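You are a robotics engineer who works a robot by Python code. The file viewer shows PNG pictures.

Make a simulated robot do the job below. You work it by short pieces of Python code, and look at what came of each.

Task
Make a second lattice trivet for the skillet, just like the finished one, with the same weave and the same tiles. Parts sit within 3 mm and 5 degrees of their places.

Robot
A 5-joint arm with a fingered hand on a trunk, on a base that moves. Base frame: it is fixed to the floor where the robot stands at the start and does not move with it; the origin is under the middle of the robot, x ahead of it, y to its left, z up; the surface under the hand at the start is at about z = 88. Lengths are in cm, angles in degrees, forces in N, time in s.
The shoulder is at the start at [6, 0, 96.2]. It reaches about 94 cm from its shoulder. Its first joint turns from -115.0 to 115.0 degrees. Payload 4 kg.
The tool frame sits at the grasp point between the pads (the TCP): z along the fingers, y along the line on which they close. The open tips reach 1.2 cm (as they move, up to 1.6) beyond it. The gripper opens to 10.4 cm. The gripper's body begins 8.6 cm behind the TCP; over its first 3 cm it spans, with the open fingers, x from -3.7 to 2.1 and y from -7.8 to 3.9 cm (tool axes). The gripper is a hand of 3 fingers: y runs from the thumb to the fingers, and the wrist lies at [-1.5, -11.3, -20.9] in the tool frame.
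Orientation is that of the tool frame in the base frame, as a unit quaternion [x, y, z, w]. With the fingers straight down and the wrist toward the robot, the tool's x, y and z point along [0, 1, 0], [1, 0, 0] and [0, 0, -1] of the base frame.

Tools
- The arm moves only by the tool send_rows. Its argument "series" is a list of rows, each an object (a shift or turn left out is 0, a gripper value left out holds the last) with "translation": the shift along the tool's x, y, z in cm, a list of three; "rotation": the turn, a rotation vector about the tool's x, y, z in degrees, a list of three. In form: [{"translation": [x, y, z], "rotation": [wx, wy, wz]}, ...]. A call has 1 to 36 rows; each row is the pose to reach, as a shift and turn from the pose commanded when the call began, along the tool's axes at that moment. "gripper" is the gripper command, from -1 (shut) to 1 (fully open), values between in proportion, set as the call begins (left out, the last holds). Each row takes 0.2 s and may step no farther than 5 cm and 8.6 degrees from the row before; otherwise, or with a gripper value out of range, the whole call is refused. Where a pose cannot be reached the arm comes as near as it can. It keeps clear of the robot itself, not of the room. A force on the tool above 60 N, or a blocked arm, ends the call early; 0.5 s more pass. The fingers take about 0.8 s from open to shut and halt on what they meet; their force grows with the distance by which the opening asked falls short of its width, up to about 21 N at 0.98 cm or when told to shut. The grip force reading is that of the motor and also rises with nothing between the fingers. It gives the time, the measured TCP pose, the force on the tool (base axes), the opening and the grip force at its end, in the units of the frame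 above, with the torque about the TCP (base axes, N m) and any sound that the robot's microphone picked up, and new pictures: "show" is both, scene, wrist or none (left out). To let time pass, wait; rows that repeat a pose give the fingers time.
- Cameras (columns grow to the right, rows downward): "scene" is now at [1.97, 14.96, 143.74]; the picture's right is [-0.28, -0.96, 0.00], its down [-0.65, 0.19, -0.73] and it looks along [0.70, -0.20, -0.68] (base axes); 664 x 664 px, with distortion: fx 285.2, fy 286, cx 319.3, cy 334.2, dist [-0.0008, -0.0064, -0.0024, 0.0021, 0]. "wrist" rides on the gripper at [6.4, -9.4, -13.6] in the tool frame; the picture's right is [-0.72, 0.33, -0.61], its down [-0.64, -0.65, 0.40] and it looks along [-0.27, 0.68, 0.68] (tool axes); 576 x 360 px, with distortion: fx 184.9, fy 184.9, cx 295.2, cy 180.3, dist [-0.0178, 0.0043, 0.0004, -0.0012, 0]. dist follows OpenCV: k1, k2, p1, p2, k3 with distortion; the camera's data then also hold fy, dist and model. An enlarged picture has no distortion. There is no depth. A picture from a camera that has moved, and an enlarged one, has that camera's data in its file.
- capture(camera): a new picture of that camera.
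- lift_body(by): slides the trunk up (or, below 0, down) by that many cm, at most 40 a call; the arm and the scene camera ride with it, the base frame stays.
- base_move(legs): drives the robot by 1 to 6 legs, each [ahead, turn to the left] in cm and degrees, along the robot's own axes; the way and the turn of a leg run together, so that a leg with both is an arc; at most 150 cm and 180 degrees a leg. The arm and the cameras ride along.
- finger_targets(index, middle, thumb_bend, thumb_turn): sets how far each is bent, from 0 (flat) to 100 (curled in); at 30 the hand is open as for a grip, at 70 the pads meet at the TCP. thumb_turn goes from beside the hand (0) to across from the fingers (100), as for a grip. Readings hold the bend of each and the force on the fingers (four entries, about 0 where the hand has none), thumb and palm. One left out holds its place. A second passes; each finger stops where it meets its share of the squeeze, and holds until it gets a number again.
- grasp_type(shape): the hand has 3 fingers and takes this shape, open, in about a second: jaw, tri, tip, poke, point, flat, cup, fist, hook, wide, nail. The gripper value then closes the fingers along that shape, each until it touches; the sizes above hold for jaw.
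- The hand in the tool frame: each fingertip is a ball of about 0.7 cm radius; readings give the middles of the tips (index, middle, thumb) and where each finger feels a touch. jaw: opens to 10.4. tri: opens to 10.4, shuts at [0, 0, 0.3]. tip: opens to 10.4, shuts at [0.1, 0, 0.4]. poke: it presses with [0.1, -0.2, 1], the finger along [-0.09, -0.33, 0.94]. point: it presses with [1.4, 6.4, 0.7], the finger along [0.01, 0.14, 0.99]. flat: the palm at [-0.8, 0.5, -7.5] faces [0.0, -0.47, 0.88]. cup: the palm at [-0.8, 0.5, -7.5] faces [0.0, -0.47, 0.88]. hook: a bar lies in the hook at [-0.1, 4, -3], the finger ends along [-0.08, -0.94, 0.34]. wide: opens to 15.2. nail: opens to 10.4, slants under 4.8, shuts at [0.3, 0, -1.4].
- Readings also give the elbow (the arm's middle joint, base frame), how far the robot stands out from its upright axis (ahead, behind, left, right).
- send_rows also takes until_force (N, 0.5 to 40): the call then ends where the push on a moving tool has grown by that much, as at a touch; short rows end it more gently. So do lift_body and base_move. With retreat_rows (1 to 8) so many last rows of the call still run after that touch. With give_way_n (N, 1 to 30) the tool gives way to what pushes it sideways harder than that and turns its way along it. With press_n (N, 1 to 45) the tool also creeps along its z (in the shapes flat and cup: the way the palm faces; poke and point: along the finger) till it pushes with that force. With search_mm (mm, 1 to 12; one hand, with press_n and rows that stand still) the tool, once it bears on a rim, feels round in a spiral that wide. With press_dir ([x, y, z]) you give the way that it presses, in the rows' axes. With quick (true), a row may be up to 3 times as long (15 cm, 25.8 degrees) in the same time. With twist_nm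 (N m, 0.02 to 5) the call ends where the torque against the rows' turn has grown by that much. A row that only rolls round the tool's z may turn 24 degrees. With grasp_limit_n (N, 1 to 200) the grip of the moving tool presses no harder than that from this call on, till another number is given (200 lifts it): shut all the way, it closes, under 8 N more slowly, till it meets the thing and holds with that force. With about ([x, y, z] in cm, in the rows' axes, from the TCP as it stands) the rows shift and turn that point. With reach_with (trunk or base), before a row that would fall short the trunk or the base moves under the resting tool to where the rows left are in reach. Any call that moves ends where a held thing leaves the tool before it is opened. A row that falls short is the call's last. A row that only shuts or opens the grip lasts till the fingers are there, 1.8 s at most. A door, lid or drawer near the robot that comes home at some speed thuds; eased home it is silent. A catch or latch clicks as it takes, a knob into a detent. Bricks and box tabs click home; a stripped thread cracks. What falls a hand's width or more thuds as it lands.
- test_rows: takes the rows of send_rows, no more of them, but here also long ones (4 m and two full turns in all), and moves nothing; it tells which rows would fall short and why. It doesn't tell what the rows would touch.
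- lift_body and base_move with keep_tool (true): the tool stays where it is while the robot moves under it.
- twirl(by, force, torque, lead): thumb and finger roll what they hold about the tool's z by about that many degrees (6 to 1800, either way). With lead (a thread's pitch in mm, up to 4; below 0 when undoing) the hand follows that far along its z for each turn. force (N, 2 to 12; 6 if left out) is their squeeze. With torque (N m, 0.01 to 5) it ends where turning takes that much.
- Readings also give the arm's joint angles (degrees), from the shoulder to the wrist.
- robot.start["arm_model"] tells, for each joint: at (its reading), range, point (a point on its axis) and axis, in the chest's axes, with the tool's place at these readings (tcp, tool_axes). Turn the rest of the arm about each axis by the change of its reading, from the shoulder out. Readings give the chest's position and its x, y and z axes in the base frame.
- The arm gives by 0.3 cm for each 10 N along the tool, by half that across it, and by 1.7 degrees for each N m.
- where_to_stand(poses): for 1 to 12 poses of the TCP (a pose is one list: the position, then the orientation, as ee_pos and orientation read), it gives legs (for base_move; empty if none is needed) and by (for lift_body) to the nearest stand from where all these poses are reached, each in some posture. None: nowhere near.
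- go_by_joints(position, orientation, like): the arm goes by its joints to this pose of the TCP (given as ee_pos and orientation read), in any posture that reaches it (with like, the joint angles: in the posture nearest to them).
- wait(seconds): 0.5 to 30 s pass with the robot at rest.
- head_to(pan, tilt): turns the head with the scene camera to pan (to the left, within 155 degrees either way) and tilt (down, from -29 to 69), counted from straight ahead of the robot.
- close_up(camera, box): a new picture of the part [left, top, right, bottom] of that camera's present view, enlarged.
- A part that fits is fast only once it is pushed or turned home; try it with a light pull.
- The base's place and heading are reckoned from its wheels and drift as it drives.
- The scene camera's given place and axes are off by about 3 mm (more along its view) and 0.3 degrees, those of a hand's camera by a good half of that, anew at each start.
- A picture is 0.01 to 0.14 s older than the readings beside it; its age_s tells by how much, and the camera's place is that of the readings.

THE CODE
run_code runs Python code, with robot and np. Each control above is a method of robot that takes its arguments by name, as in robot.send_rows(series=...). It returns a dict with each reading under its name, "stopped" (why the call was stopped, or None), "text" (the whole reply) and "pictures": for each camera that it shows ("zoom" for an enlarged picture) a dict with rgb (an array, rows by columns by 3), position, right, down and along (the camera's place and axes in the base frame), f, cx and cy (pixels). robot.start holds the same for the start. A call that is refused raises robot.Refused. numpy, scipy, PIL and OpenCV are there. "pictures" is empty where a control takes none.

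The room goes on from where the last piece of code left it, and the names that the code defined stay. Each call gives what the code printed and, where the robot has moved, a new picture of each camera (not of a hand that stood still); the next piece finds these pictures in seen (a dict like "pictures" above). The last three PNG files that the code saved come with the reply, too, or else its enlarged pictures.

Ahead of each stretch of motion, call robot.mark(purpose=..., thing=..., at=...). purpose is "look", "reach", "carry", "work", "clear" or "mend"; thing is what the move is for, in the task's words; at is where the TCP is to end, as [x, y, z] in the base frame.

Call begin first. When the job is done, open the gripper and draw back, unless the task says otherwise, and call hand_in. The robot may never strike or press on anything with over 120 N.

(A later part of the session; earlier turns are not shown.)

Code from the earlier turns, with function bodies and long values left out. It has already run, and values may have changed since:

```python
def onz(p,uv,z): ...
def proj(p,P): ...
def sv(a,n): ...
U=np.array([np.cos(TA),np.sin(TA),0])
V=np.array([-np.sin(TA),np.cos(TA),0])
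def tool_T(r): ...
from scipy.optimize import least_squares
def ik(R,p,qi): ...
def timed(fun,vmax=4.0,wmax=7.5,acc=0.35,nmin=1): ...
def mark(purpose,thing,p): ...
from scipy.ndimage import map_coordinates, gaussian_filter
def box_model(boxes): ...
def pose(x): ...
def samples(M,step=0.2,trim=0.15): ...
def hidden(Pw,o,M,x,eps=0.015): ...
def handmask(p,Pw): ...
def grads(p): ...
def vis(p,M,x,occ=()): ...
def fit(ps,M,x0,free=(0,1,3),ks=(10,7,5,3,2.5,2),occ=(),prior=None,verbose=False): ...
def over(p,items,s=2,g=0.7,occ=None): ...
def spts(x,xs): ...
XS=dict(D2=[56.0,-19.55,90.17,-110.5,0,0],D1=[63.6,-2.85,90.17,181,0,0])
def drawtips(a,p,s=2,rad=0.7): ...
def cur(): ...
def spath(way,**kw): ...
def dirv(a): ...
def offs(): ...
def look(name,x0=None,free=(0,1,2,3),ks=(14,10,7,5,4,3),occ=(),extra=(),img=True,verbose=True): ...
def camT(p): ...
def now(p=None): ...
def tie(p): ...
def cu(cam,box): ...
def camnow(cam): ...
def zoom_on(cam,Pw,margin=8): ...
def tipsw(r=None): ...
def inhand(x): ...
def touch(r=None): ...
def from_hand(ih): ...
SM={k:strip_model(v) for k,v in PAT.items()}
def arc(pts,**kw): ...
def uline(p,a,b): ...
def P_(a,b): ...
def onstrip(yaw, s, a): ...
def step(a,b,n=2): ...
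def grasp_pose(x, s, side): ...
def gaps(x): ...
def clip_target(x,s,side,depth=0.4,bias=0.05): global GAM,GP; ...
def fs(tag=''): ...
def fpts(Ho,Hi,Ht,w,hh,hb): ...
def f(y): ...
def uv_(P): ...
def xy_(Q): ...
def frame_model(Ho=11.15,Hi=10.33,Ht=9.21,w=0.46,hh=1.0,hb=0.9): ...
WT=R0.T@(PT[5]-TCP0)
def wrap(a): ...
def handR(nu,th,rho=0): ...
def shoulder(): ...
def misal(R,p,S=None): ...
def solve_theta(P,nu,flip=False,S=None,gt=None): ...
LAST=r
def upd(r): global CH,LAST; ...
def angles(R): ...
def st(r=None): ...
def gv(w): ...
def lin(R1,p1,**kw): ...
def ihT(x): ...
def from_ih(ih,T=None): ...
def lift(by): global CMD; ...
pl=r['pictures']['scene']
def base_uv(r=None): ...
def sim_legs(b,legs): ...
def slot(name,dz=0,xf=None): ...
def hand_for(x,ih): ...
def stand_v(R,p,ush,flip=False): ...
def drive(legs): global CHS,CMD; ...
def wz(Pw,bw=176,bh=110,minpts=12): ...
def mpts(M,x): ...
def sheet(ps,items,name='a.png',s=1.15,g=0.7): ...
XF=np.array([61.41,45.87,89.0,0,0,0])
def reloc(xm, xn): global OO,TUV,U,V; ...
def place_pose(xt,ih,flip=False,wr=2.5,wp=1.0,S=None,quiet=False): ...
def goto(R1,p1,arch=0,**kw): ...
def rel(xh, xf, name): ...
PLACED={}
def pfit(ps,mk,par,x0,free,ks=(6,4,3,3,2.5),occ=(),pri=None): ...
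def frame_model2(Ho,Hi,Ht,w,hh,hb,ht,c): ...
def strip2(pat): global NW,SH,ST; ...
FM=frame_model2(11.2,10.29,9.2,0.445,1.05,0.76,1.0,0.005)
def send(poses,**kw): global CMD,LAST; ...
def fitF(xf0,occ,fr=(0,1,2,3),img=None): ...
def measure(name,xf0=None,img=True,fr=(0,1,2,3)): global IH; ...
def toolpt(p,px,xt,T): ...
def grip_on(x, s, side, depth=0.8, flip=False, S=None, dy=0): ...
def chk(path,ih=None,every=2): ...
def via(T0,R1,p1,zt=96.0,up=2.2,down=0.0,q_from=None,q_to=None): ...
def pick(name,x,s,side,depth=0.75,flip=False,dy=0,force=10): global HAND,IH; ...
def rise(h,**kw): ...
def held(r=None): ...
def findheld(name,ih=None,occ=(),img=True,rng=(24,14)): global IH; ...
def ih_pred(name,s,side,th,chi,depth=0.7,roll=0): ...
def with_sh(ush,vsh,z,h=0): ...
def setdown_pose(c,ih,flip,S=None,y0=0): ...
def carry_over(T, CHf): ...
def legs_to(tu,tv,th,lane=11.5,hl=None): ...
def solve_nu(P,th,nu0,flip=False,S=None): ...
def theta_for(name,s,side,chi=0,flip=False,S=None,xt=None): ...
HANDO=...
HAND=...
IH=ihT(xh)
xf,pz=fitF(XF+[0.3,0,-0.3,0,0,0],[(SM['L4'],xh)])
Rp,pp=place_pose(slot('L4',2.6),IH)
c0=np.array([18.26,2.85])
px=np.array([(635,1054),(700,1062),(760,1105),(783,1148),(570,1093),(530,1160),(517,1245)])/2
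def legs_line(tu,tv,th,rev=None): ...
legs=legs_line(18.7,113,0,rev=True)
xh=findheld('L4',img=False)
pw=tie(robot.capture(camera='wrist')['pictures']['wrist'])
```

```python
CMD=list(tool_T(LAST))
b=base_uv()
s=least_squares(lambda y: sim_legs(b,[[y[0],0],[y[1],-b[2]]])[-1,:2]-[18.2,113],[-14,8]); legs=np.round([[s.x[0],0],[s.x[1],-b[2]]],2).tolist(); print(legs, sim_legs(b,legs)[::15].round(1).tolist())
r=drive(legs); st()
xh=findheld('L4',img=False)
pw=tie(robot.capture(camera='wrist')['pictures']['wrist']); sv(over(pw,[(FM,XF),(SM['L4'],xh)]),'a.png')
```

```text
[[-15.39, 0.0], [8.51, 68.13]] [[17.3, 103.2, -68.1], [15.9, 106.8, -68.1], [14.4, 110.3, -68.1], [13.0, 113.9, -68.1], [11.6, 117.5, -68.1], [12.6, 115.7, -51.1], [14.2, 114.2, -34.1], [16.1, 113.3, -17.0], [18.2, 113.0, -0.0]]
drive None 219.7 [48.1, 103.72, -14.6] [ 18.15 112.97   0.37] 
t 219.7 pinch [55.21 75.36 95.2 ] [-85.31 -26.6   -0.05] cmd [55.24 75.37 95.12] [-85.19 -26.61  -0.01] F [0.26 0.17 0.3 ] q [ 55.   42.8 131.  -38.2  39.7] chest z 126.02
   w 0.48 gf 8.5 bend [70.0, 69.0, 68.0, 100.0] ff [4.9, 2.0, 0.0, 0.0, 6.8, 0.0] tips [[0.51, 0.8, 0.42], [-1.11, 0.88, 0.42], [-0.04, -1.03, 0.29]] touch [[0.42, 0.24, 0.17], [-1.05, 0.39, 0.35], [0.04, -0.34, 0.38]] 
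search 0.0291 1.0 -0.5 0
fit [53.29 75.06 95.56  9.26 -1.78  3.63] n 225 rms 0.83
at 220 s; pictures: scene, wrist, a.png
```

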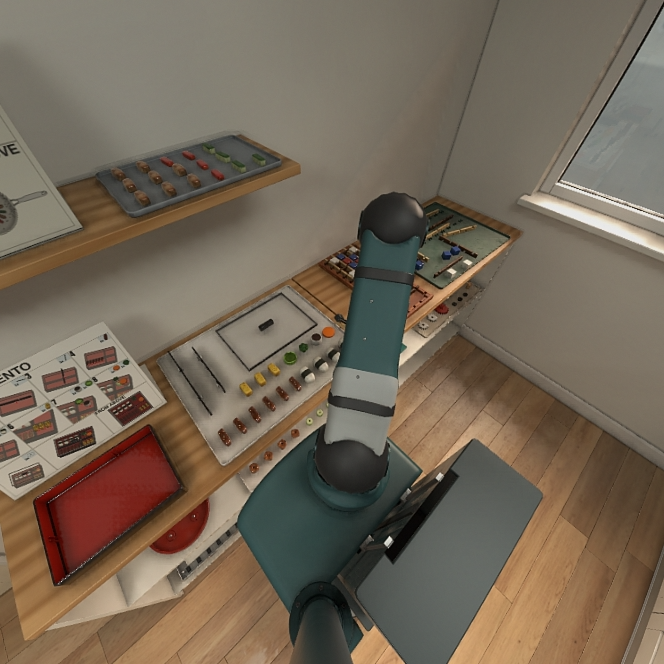

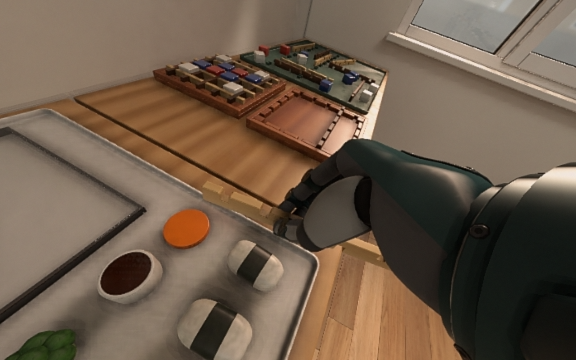

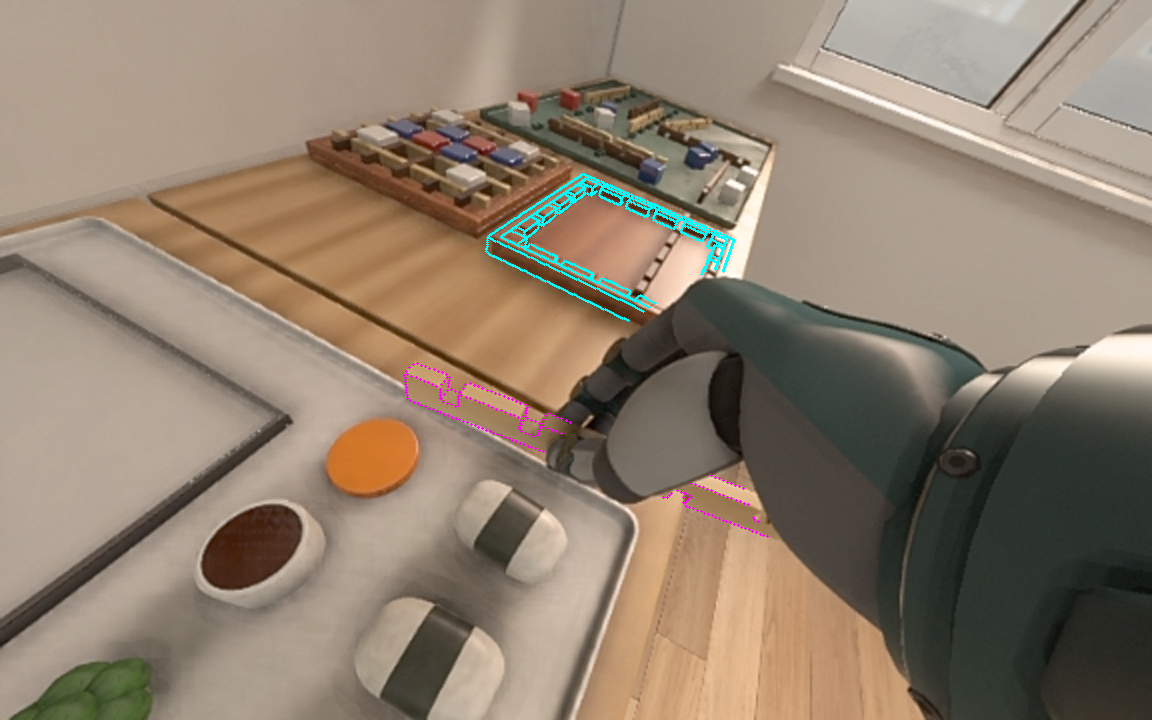

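```python
def findframe(occ=(),rng=3.0,z=None):
    # coarse search in one enlarged wrist picture, then the edge fit
    x0=XF.copy(); x0[2]=XF[2] if z is None else z
    uv=proj(camnow('wrist'),mpts(FM,x0)); lo=np.clip(uv.min(0)-20,0,[556,340]); hi=np.clip(uv.max(0)+20,20,[576,360])
    p=cu('wrist',[*lo,*hi]); a=np.log(p['rgb'].astype('float32')+8)
    gx=np.stack([gaussian_filter(a[...,c],1.6,order=(0,1)) for c in range(3)]); gy=np.stack([gaussian_filter(a[...,c],1.6,order=(1,0)) for c in range(3)])
    oc=list(occ)+[(SM[n],slot(n,0,x0)) for n in PLACED]
    P,D=vis(p,dict(FM,step=0.6),x0,oc); res=[]
    for ya in(-2,-1,0,1,2):
        R,t=pose(x0+[0,0,0,ya,0,0]); Pw=P@R.T+t; T=proj(p,Pw+0.1*D@R.T)-proj(p,Pw); T/=np.linalg.norm(T,axis=1)[:,None]+1e-9
        for du in np.arange(-rng,rng+.01,0.2):
            for dv in np.arange(-rng,rng+.01,0.2):
                i=np.clip(proj(p,Pw+du*U+dv*V).round().astype(int),0,[a.shape[1]-1,a.shape[0]-1]); X=gx[:,i[:,1],i[:,0]]; Y=gy[:,i[:,1],i[:,0]]
                g=np.sqrt(((-X*T[:,1]+Y*T[:,0])**2).sum(0)); g2=np.sqrt(((X*T[:,0]+Y*T[:,1])**2).sum(0))
                res.append((np.mean(np.minimum(g,0.06)-np.minimum(g2,0.06)),du,dv,ya))
    s,du,dv,ya=max(res); print('frame search',round(s,4),round(du,1),round(dv,1),ya)
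    x=fit([p],FM,x0+[du,dv,0,ya,0,0],free=(0,1,2,3),ks=(5,4,3,3),occ=oc)
    pz=wz(mpts(FM,x)); oc=list(occ)+[(SM[n],slot(n,0,x)) for n in PLACED]
    x=fit(pz,FM,x,free=(0,1,2,3),ks=(8,6,4,3),occ=oc,verbose=True); return x,pz
def anchor(occ=(),img=True,**kw):
    xf,pz=findframe(occ,**kw)
    if img: sheet(pz[:4],[(FM,xf)]+[(SM[n],slot(n,0,xf)) for n in PLACED],'c.png')
    reloc(xf,XF); XF[2]=xf[2]; print('base',base_uv(),'shoulder',uv_(shoulder()))
anchor([(SM['L4'],xh)],z=89.0)
Rp,pp=place_pose(slot('L4',2.6),IH); print(angles(Rp),ik(Rp,pp,LAST['joint angles']),ik(Rp,pp-[0,0,2.6],LAST['joint angles']))
```

```text
frame search 0.0241 -0.6 0.0 0
fit [60.95 45.71 89.05 -0.    0.    0.  ] n 1372 rms 0.73
base [ 18.61 113.13   0.37] shoulder [ 24.61 113.17 126.03]
misfit -3.70 -> pitch, roll [-1.27  4.03]
[-94.45 -26.07   0.35] (array([64.39, 81.17,  0.  , 41.23,  0.  , 13.74, 39.35]), np.float64(0.000488331887821323)) (array([64.39, 85.47,  0.  , 36.99,  0.  , 13.68, 39.35]), np.float64(0.0004883318878275521))
at 220 s; pictures: c.png
```

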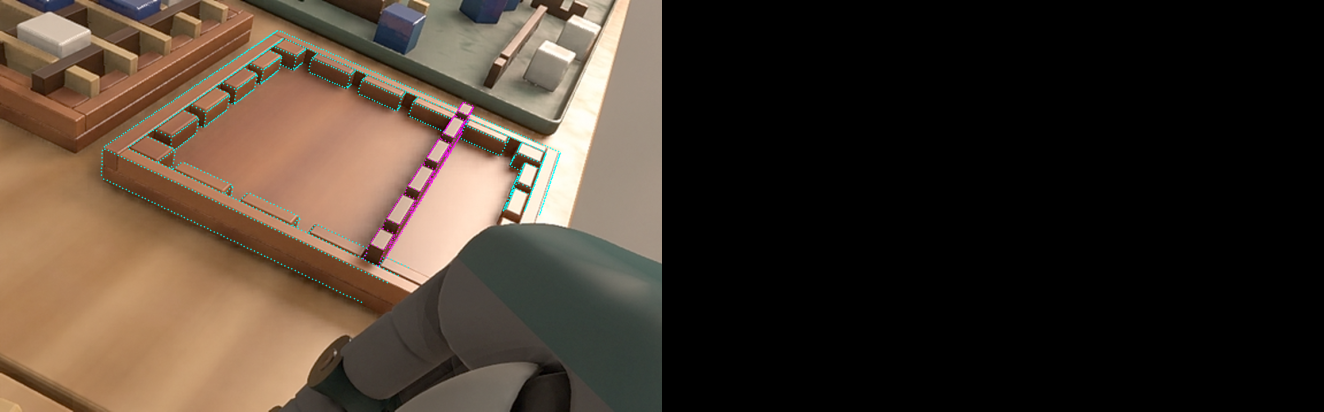

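```python
mark('carry','light strip',pp-[0,0,2.6])
path=timed(via(CMD,Rp,pp,zt=96,up=0,down=1.0),vmax=4.0,wmax=8)
r=send(path); st()
def measure(name,xf0=None,img=True,search=False):
    global IH
    xf0=XF if xf0 is None else xf0
    oc=[(FM,xf0)]+[(SM[n],slot(n,0,xf0)) for n in PLACED]
    if search: findheld(name,occ=oc,img=False,rng=(10,5))
    xh,pa,pb=look(name,from_ih(IH),free=(0,1,2,3,4,5),img=False,occ=oc); IH=ihT(xh)
    xf,pz=fitF(xf0,[(SM[name],xh)])
    if img: sheet([pa,pb]+pz[:4],[(FM,xf),(SM[name],xh)]+[(SM[n],slot(n,0,xf)) for n in PLACED])
    return xh,xf,rel(xh,xf,name)
xh,xf,d=measure('L4',search=True)
```

```text
t 223.4 pinch [63.12 42.02 93.33] [-94.48 -26.22   0.27] cmd [63.35 41.77 93.18] [-94.45 -26.06   0.34] F [ 0.54 -0.48 -0.6 ] q [64.3 80.5 42.5 13.  39.5] chest z 126.02
   w 0.51 gf 8.6 bend [70.0, 69.0, 68.0, 100.0] ff [5.2, 2.2, 0.0, 0.1, 7.4, 0.1] tips [[0.64, 0.78, 0.28], [-1.11, 0.88, 0.42], [-0.04, -1.03, 0.29]] touch [[0.63, 0.29, 0.24], [-1.1, 0.39, 0.33], [-0.05, -0.55, 0.33]] 
search 0.029 0.0 -2.0 0
fit [61.38 41.88 93.64 -0.3  -3.14  1.23] n 237 rms 0.82
fit [61.38 41.88 93.64 -0.33 -3.08  1.24] n 237 rms 0.80
fit [61.44 45.71 88.95 -0.05  0.    0.  ] n 1042 rms 0.73
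bottom edge vs slot (along, across, up): start [0.06 0.26 2.17] mid [0.05 0.21 2.69] end [0.03 0.16 3.22] roll 1.2
at 223 s; pictures: scene, wrist, a.png
```

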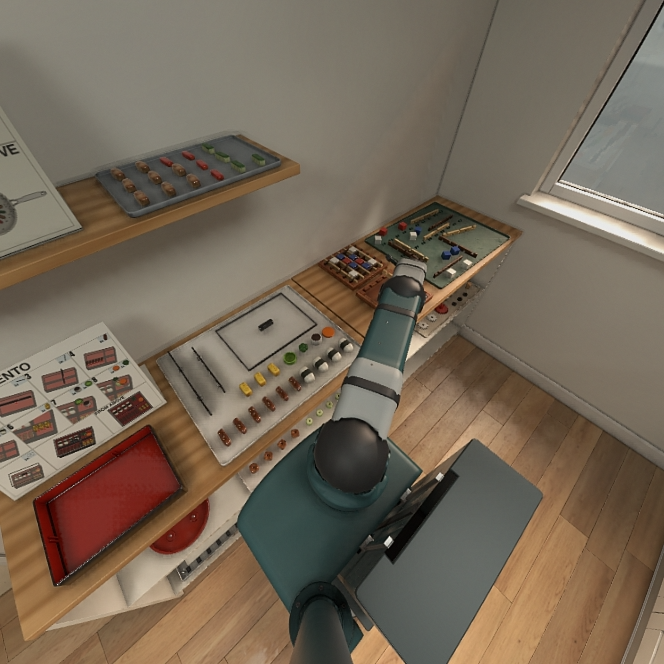

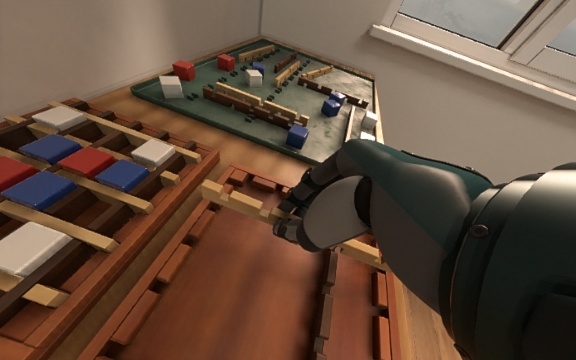

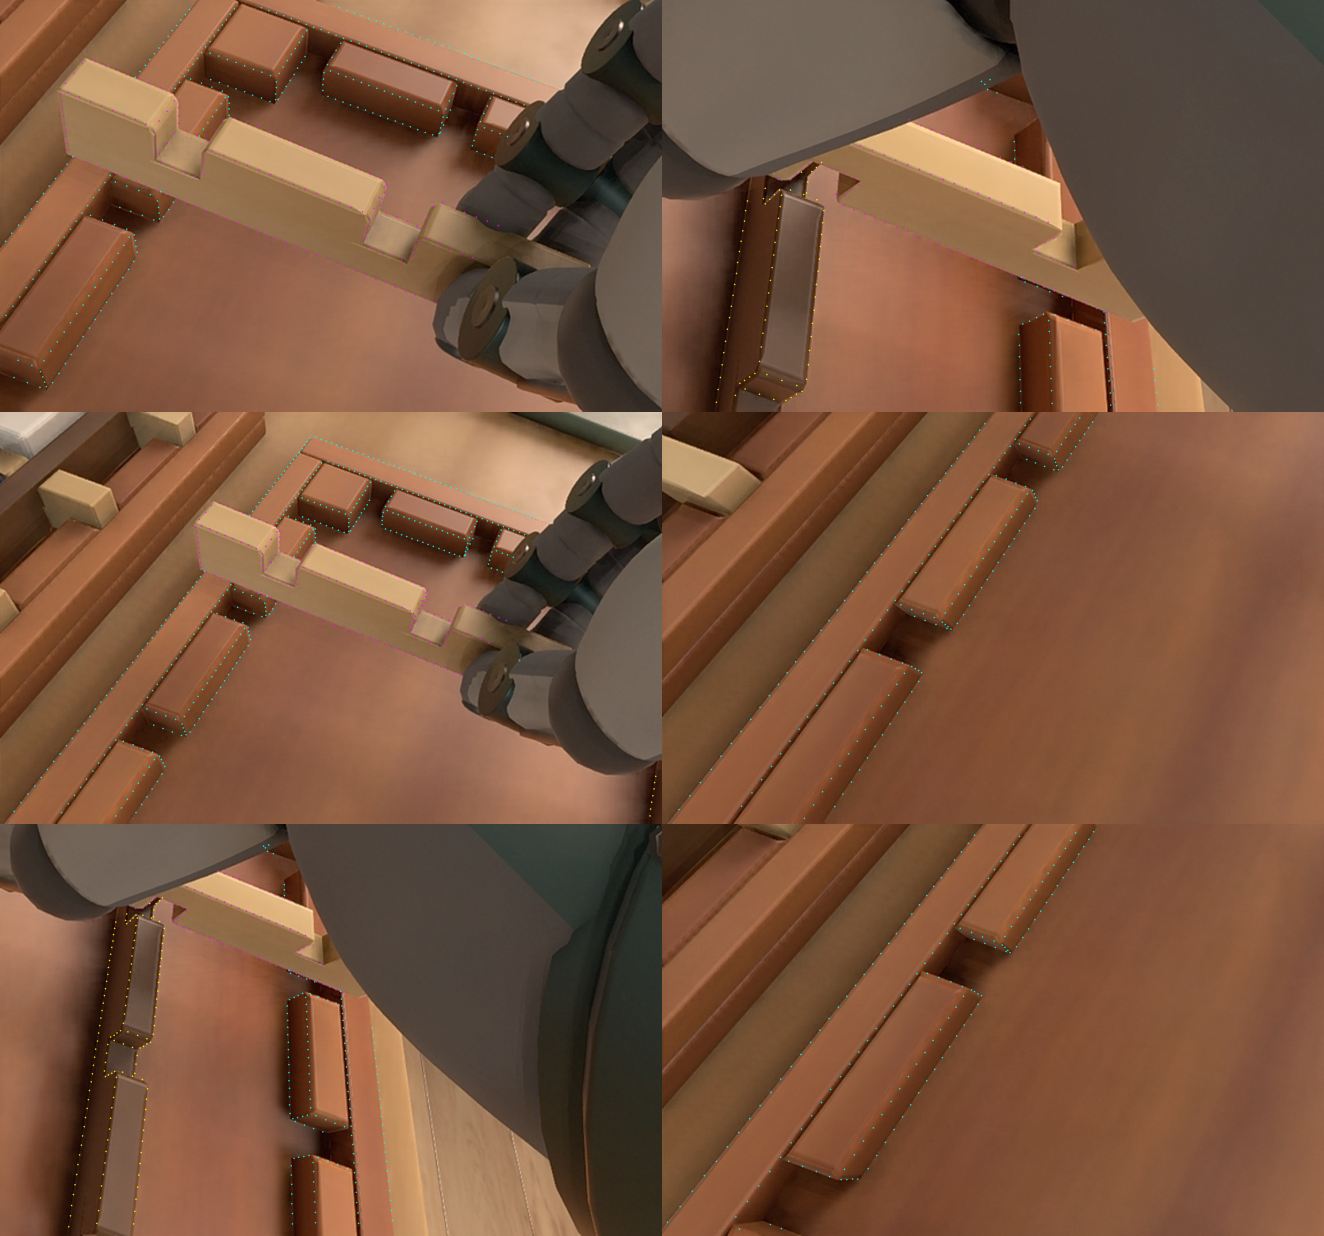

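```python
Rp,pp=place_pose(slot('L4',2.15,xf),IH,wr=3.0); print(angles(Rp),uv_(pp)-uv_(CMD[1]))
r=send(lin(Rp,pp,vmax=0.5,wmax=1.5,acc=0.6,nmin=2)); st()
xh,xf,d=measure('L4',xf)
```

```text
misfit -4.06 -> pitch, roll [-1.01  4.56]
[-94.13 -23.76   3.51] [ 0.03 -0.26 -0.61]
t 224.7 pinch [63.3  41.64 92.79] [-94.09 -23.66   3.43] cmd [63.36 41.53 92.56] [-94.13 -23.76   3.51] F [-0.39  0.31  0.1 ] q [64.4 85.8 31.  23.2 38.6] chest z 126.02
   w 0.51 gf 8.3 bend [70.0, 69.0, 68.0, 100.0] ff [5.1, 2.3, 0.1, 0.0, 7.4, 0.0] tips [[0.64, 0.78, 0.28], [-1.11, 0.88, 0.42], [-0.04, -1.03, 0.29]] touch [[0.49, 0.31, 0.27], [-1.06, 0.39, 0.32], [0.03, -0.5, 0.26]] 
fit [61.4  41.59 93.09 -0.03 -1.14  4.52] n 237 rms 0.83
fit [61.5  45.8  88.89 -0.3   0.    0.  ] n 1038 rms 0.73
bottom edge vs slot (along, across, up): start [-0.03 -0.1   2.01] mid [-0.03 -0.06  2.21] end [-0.04 -0.01  2.4 ] roll 4.5
at 225 s; pictures: scene, wrist, a.png
```

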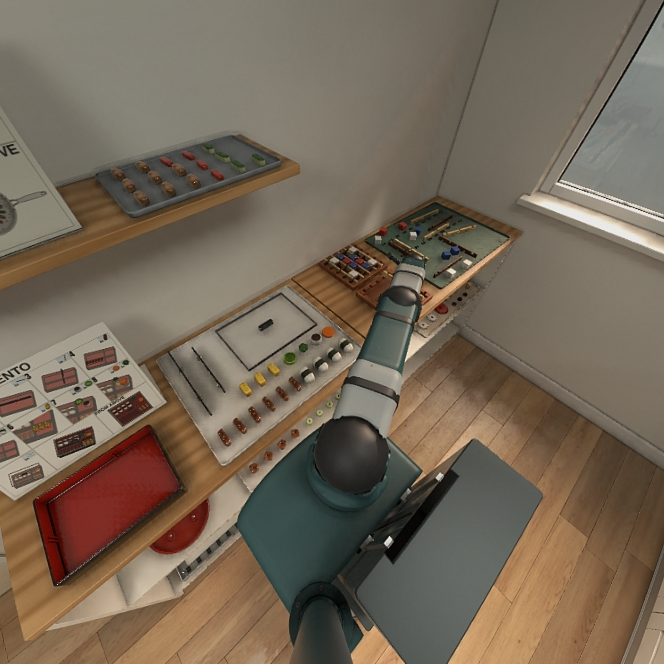

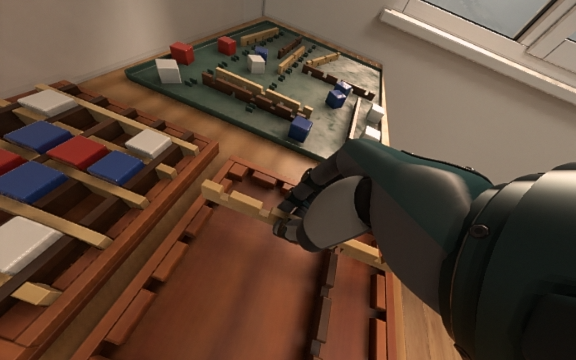

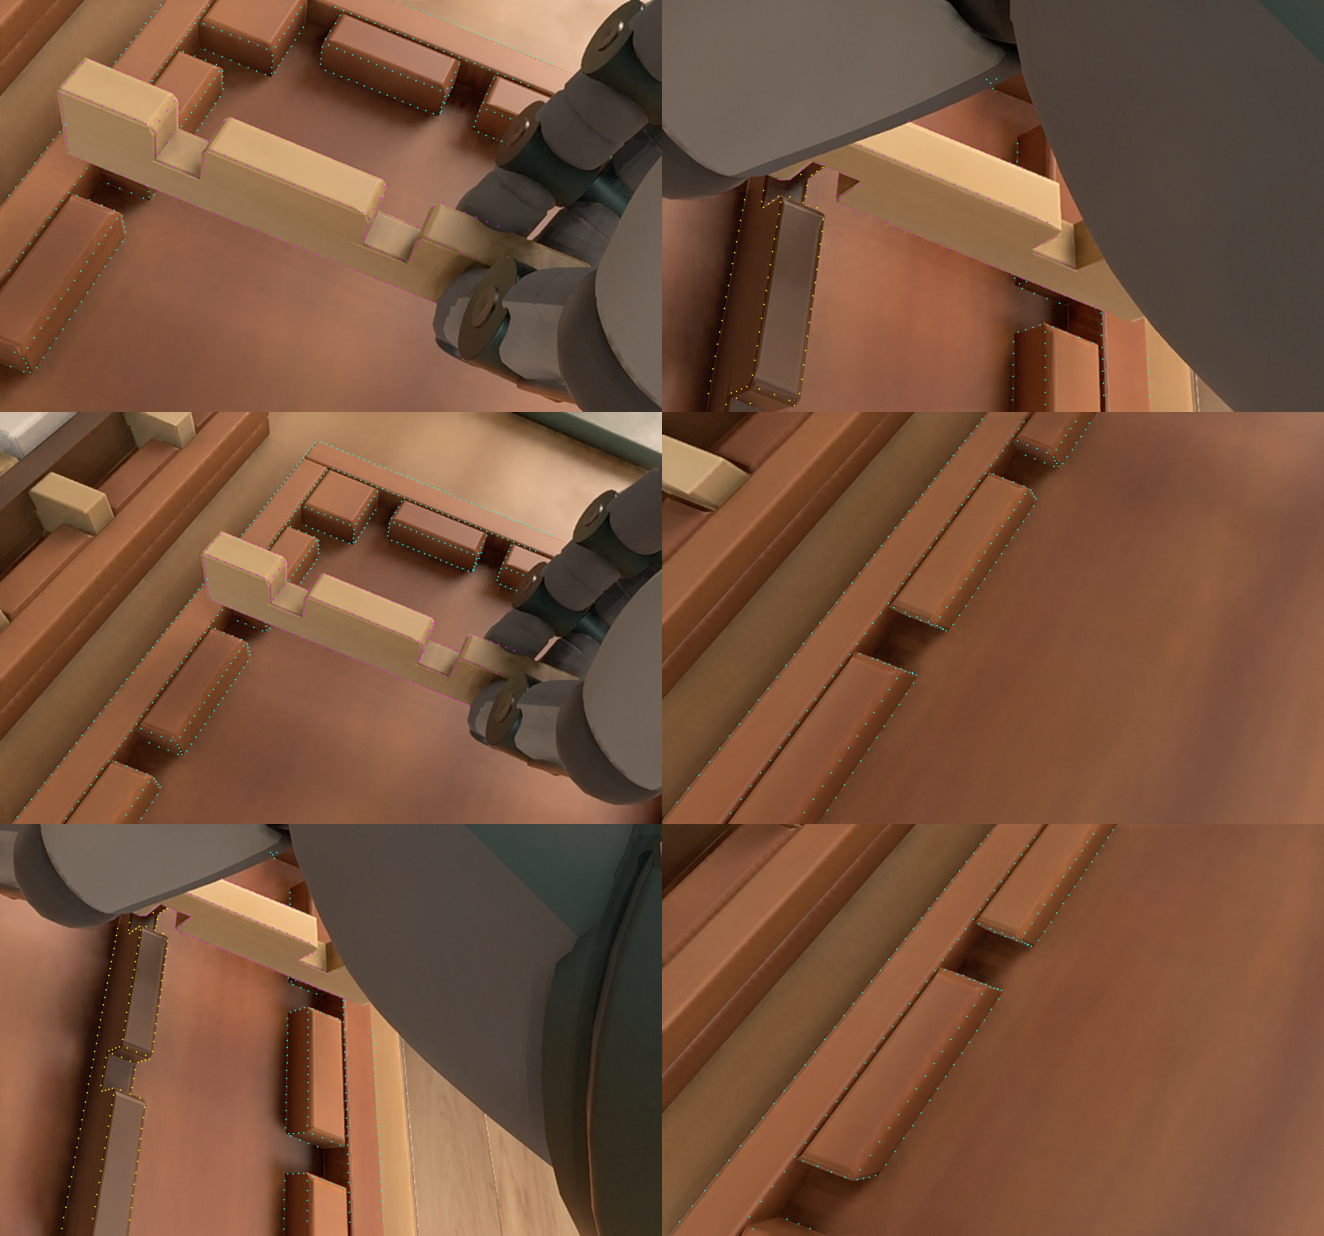

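```python
def insert(name,xf,h0,h1=0.0,step=0.35,force=3,flip=False,wr=3.0,off=(0,0)):
    Rs=pose(slot(name,0,xf))[0]; o=Rs@np.array([off[0],off[1],0])
    Rp,pp=place_pose(slot(name,0,xf),IH,flip=flip,wr=wr); pp=pp+o
    n=int(np.ceil((h0-h1)/step)); rows=[(Rp,pp+[0,0,h]) for h in np.linspace(h0,h1,n+1)]
    r=send(rows,until_force=force); st(); return r
r=insert('L4',xf,1.85,0.1,off=(0,0.02))
xh,xf,d=measure('L4',xf)
```

```text
misfit -4.62 -> pitch, roll [-1.12  5.14]
t 226.2 pinch [63.45 41.68 90.54] [-94.43 -23.68   4.1 ] cmd [63.4  41.62 90.46] [-94.4  -23.69   4.13] F [-0.85 -1.47 -0.7 ] q [64.3 91.  23.7 25.9 39.2] chest z 126.02
   w 0.51 gf 8.7 bend [70.0, 69.0, 68.0, 100.0] ff [5.1, 2.4, 0.1, 0.0, 7.2, 0.0] tips [[0.64, 0.78, 0.28], [-1.11, 0.88, 0.42], [-0.04, -1.03, 0.29]] touch [[0.53, 0.29, 0.27], [-1.12, 0.45, 0.29], [0.14, -0.48, 0.3]] 
fit [61.46 41.57 90.79  0.45 -1.76  4.8 ] n 201 rms 0.77
fit [61.45 45.79 88.88 -0.14  0.    0.  ] n 824 rms 0.79
bottom edge vs slot (along, across, up): start [ 0.08 -0.15 -0.38] mid [ 0.07 -0.05 -0.08] end [0.07 0.05 0.22] roll 4.8
at 226 s; pictures: scene, wrist, a.png
```

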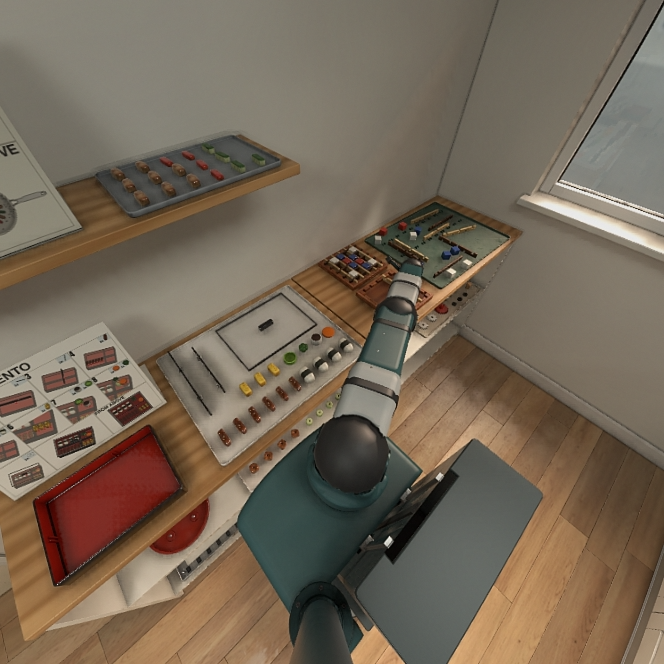

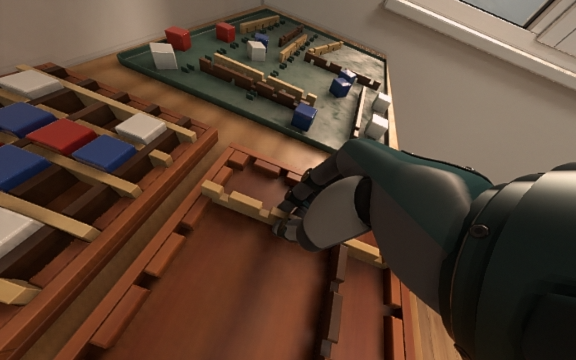

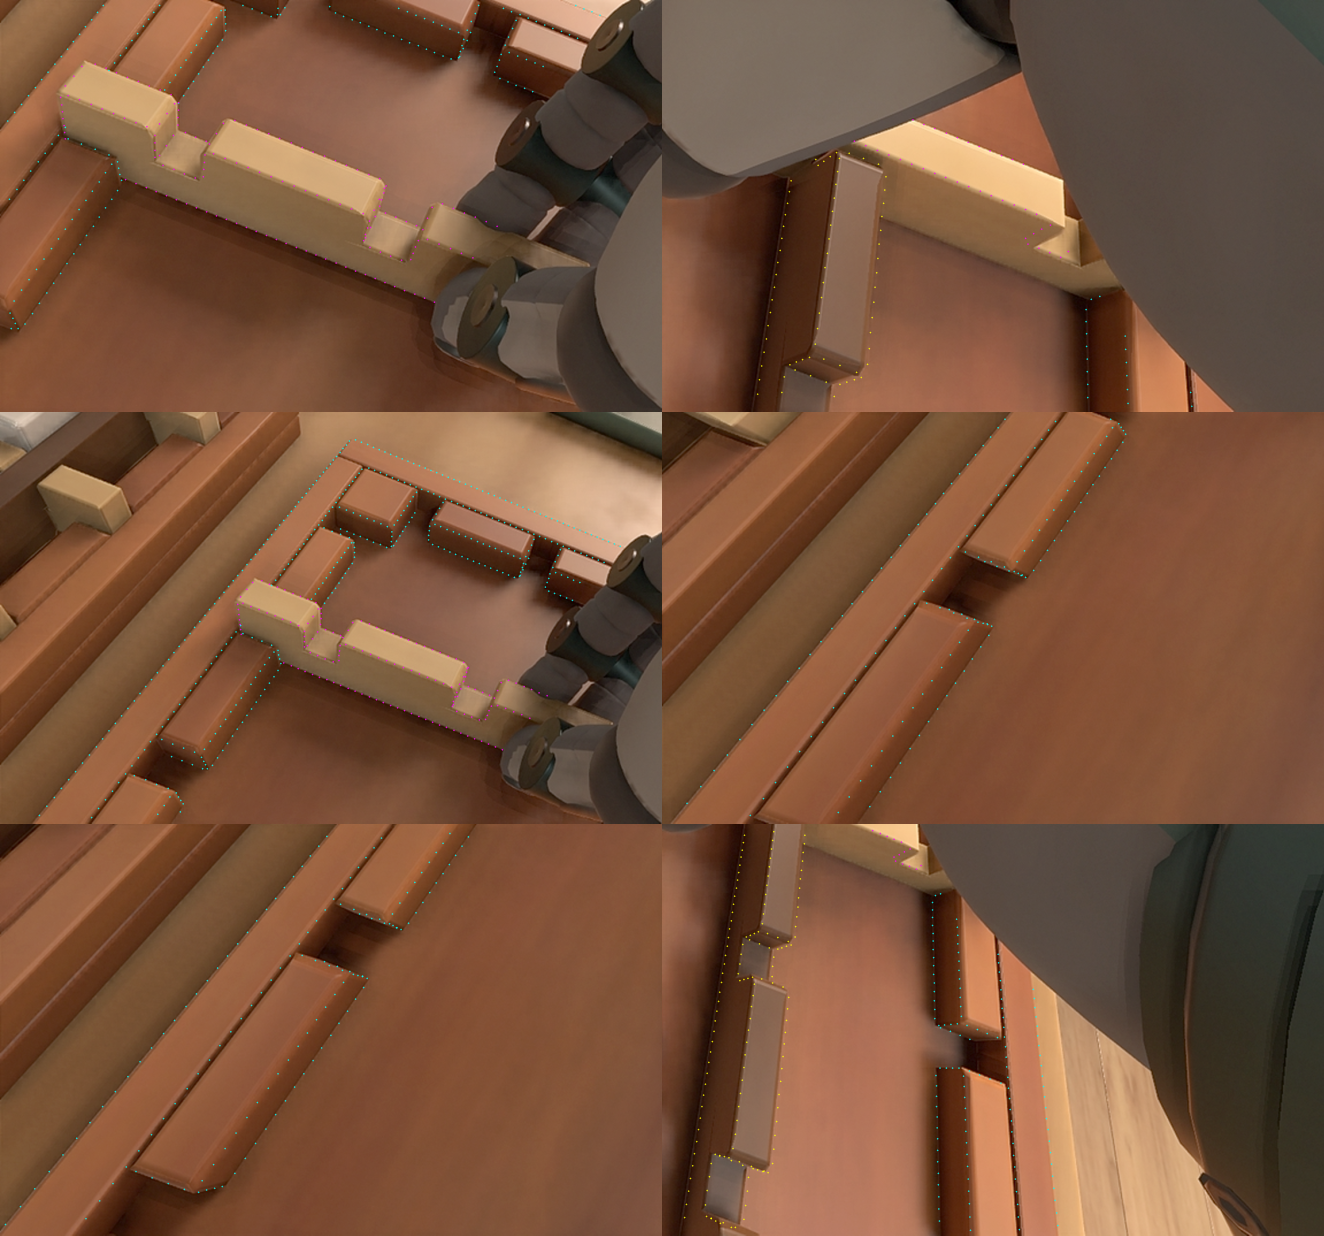

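```python
def release(name,xf,w=2.3):
    global HAND
    mark('clear',('dark' if name[0]=='D' else 'light')+' strip',CMD[1]+[0,0,6])
    r=send([CMD,CMD],gripper=gv(w)); st(); HAND=HANDO
    oc=[(FM,xf)]+[(SM[n],slot(n,0,xf)) for n in PLACED]
    xd,pa,pb=look(name,slot(name,0,xf),free=(0,1,2,3,4,5),img=False,occ=oc)
    xf,pz=fitF(xf,[(SM[name],xd)]); rel(xd,xf,name)
    sv(over(pa,[(SM[name],slot(name,0,xf)),(FM,xf)]+[(SM[n],slot(n,0,xf)) for n in PLACED]),'a.png'); sv(over(pb,[(SM[name],slot(name,0,xf)),(FM,xf)]+[(SM[n],slot(n,0,xf)) for n in PLACED]),'b.png')
    PLACED[name]=1; return xf
xf=release('L4',xf)
for vsh in(74,77,80,83):
    S=xy_([24.3,vsh,118]); th,R,p=grip_on(XS['D4'],2,-1,0.6,S=S); print(vsh,'theta %.1f'%th,'wrist dist %.1f'%np.linalg.norm((p+R@WT-S)[:2]),(p+R@WT)[2])
```

```text
t 227.6 pinch [63.44 41.69 90.52] [-94.43 -23.68   4.1 ] cmd [63.4  41.62 90.46] [-94.4  -23.69   4.13] F [ 0.13 -0.16  0.07] q [64.3 91.  23.8 25.8 39.2] chest z 126.02
   w 2.58 gf 0.1 bend [62.0, 61.0, 60.0, 100.0] ff [0.0, 0.1, 0.0, 0.0, 0.0, 0.0] tips [[0.56, 1.81, 0.41], [-1.09, 1.9, 0.47], [0.04, -1.9, 0.2]] touch None 
fit [61.45 41.77 90.88  0.12 -0.12  0.84] n 184 rms 0.81
fit [61.46 45.79 88.9  -0.12  0.    0.  ] n 816 rms 0.77
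bottom edge vs slot (along, across, up): start [-0.   -0.03 -0.04] mid [-0.    0.01 -0.02] end [-0.    0.05  0.  ] roll 0.8
74 theta -46.1 wrist dist 57.1 103.20663986425595
77 theta -43.2 wrist dist 59.8 104.00032447066961
80 theta -40.8 wrist dist 62.6 104.65731010288523
83 theta -38.6 wrist dist 65.3 105.2101761952527
at 228 s; pictures: scene, wrist, a.png, b.png
```

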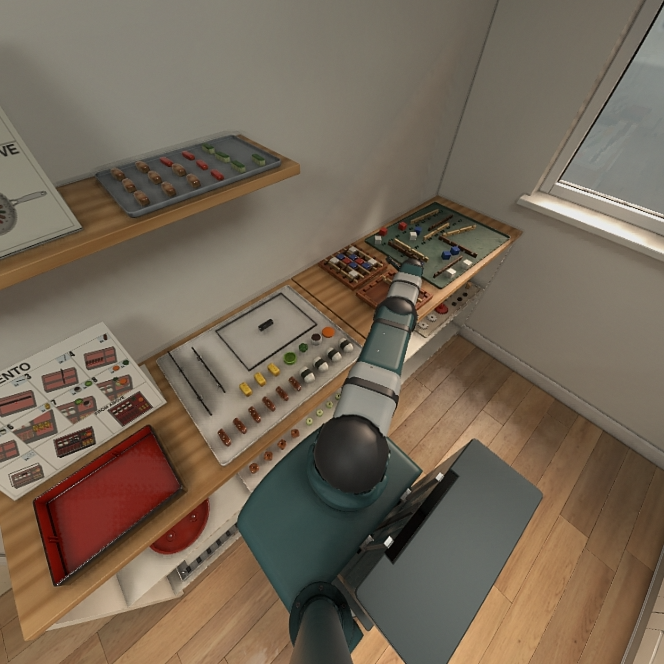

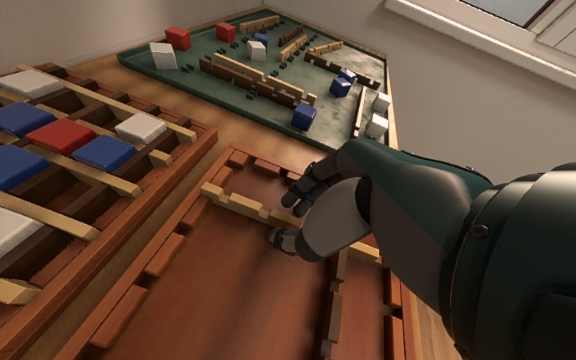

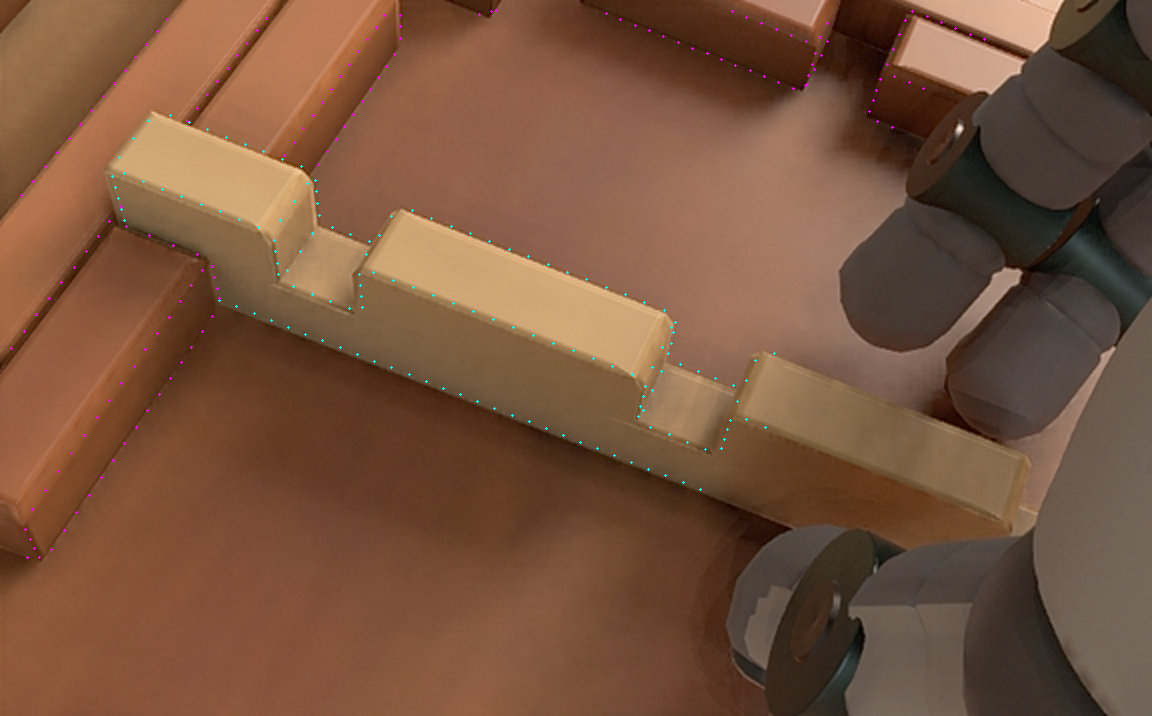

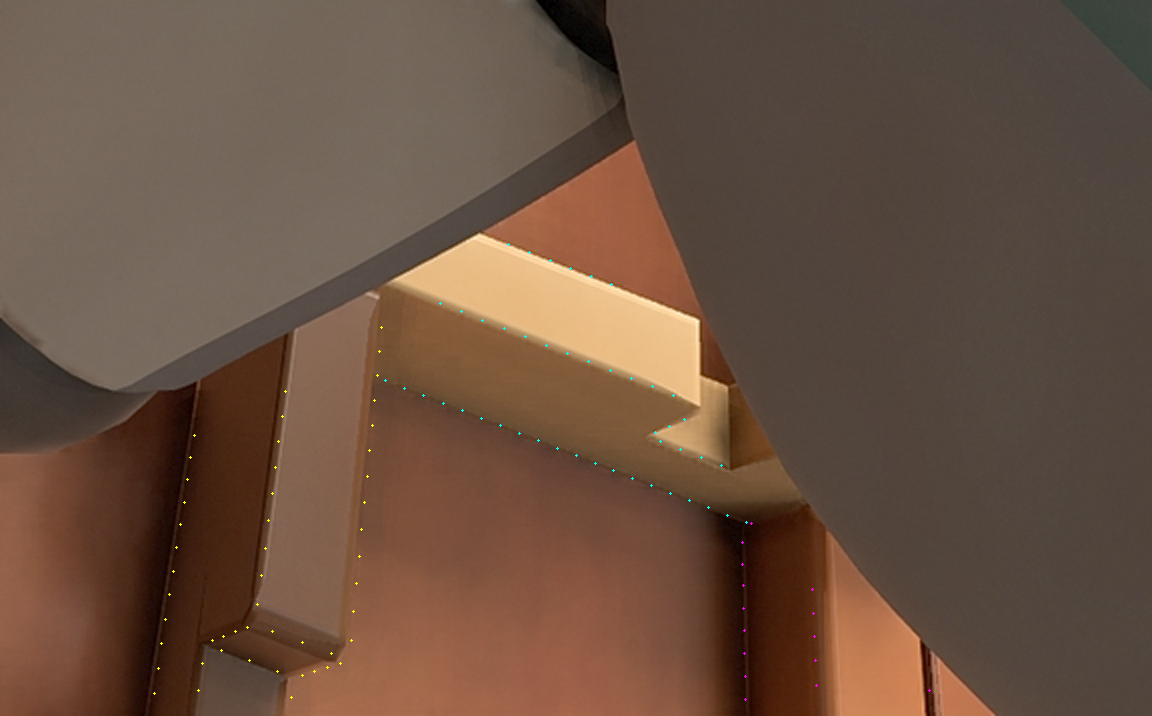

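```python
r=rise(8)
mark('reach','dark strip',xy_([78.2,19.6,89.8]))
r=robot.grasp_type(shape='tip'); upd(r)
def lift_keep(by):
    r=robot.lift_body(by=by,keep_tool=True); upd(r); print('lift',r['stopped'],r['chest position'][2]); return r
r=lift_keep(-12); st()
legs=legs_to(18.5,84.5,0,hl=-90); print(legs)
r=drive(legs); st()
anchor(z=89.0)
```

```text
lift None 117.6
t 233.4 pinch [63.38 41.44 98.79] [-94.43 -23.68   4.1 ] cmd [63.4  41.62 98.46] [-94.4  -23.69   4.13] F [ 0.24 -0.14  0.4 ] q [64.4 68.5 40.7 31.5 39.2] chest z 117.6
   w 9.91 gf 0.1 bend [30.0, 93.0, 33.0, 98.0] ff [0.1, 0.0, 0.0, 0.0, 0.1, 0.1] tips [[-0.02, 5.84, 0.17], [-0.93, -0.29, -4.69], [0.02, -5.91, 0.14]] touch None 
[[-11.12, -90.33], [28.66, 0.0], [11.0, 90.0]]
drive None 243.0 [41.04, 75.43, -14.7] [19.18 84.12  0.4 ] 
t 243.0 pinch [63.96 12.66 98.78] [-94.3  -23.67   4.19] cmd [64.07 12.68 98.43] [-94.34 -23.69   4.13] F [-0.15  0.17 -0.4 ] q [64.4 68.6 40.5 31.6 39.2] chest z 117.57
   w 9.91 gf 0.2 bend [30.0, 93.0, 33.0, 98.0] ff [0.0, 0.1, 0.1, 0.0, 0.0, 0.0] tips [[-0.02, 5.84, 0.17], [-0.93, -0.29, -4.69], [0.02, -5.91, 0.14]] touch None 
numpy/_core/fromnumeric.py:3860: RuntimeWarning: Mean of empty slice.
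  return _methods._mean(a, axis=axis, dtype=dtype,
numpy/_core/_methods.py:144: RuntimeWarning: invalid value encountered in scalar divide
  ret = ret.dtype.type(ret / rcount)
frame search nan -3.0 -3.0 -2
Traceback (most recent call last):
  File "code111", line 21, in anchor
    xf,pz=findframe(occ,**kw)
          ~~~~~~~~~^^^^^^^^^^
  File "code111", line 17, in findframe
    x=fit([p],FM,x0+[du,dv,0,ya,0,0],free=(0,1,2,3),ks=(5,4,3,3),occ=oc)
  File "code17", line 81, in fit
    s=least_squares(f,x[free],loss='soft_l1',f_scale=0.7); x[free]=s.x
  File "code17", line 80, in f
    return np.concatenate(res)
           ~~~~~~~~~~~~~~^^^^^
ValueError: need at least one array to concatenate
at 243 s; pictures: scene, wrist, 504_zoom.png
```

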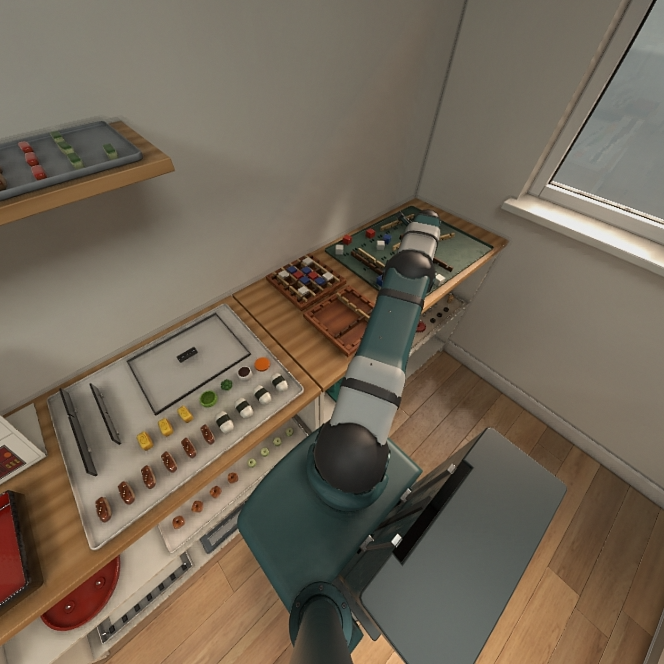

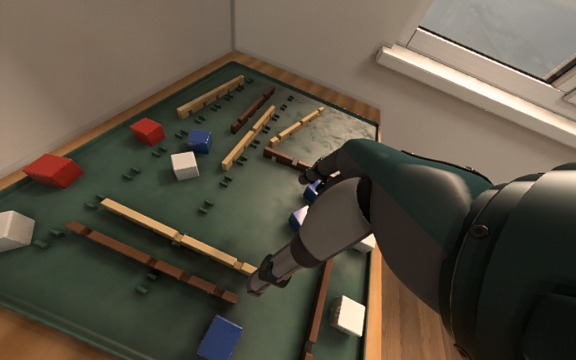

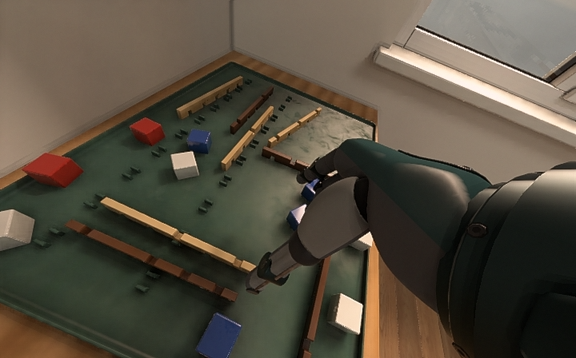

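```python
def coarse(M,x0,occ=(),rng=2.5,yaws=(-3,-2,-1,0,1,2,3),cam='wrist',st_=0.15,marg=22):
    x0=np.array(x0,float); q=camnow(cam); H,Wd=q['rgb'].shape[:2]
    uv=proj(q,mpts(M,x0)); lo=np.clip(uv.min(0)-marg,0,[Wd-20,H-20]); hi=np.clip(uv.max(0)+marg,20,[Wd,H])
    p=cu(cam,[*lo,*hi]); a=np.log(p['rgb'].astype('float32')+8)
    gx=np.stack([gaussian_filter(a[...,c],1.6,order=(0,1)) for c in range(3)]); gy=np.stack([gaussian_filter(a[...,c],1.6,order=(1,0)) for c in range(3)])
    res=[]
    for ya in yaws:
        xx=x0+[0,0,0,ya,0,0]; P,D=vis(p,dict(M,step=0.35),xx,occ)
        R,t=pose(xx); Pw=P@R.T+t; T=proj(p,Pw+0.1*D@R.T)-proj(p,Pw); T/=np.linalg.norm(T,axis=1)[:,None]+1e-9
        for du in np.arange(-rng,rng+.01,st_):
            for dv in np.arange(-rng,rng+.01,st_):
                i=np.clip(proj(p,Pw+du*U+dv*V).round().astype(int),0,[a.shape[1]-1,a.shape[0]-1]); X=gx[:,i[:,1],i[:,0]]; Y=gy[:,i[:,1],i[:,0]]
                g=np.sqrt(((-X*T[:,1]+Y*T[:,0])**2).sum(0)); g2=np.sqrt(((X*T[:,0]+Y*T[:,1])**2).sum(0))
                res.append((np.mean(np.minimum(g,0.06)-np.minimum(g2,0.06)),du,dv,ya))
    s,du,dv,ya=max(res); print('coarse',round(s,4),round(du,2),round(dv,2),ya)
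    return fit([p],M,x0+[du,dv,0,ya,0,0],free=(0,1,2,3),ks=(5,4,3,3),occ=occ,verbose=True),p
HANDW=np.array([(576,158),(490,178),(405,147),(355,134),(318,156),(296,170),(296,186),(312,190),(298,228),(268,250),(244,280),(246,298),(270,292),(310,262),(368,238),(375,254),(390,276),(415,297),(434,312),(443,360),(576,360)],float)
HAND=HANDW
x,p=coarse(SM['D4'],XS['D4']-[0,0,0.2,0,0,0]); x3,p3=coarse(SM['L3'],XS['L3']-[0,0,0.2,0,0,0]); print(XS['D4'],XS['L3'])
sv(over(p,[(SM['D4'],x),(SM['L3'],x3)]),'a.png')
```

```text
coarse 0.0354 -0.7 -0.55 -1
fit [75.71 19.06 89.87 -2.64  0.    0.  ] n 415 rms 0.82
coarse 0.0356 -0.7 -0.55 -1
fit [ 74.98  15.73  90.05 176.68   0.     0.  ] n 363 rms 0.44
[76.37 19.65 90.13 -1.88  0.    0.  ] [ 75.71  16.27  90.13 177.4    0.     0.  ]
at 243 s; pictures: a.png
```

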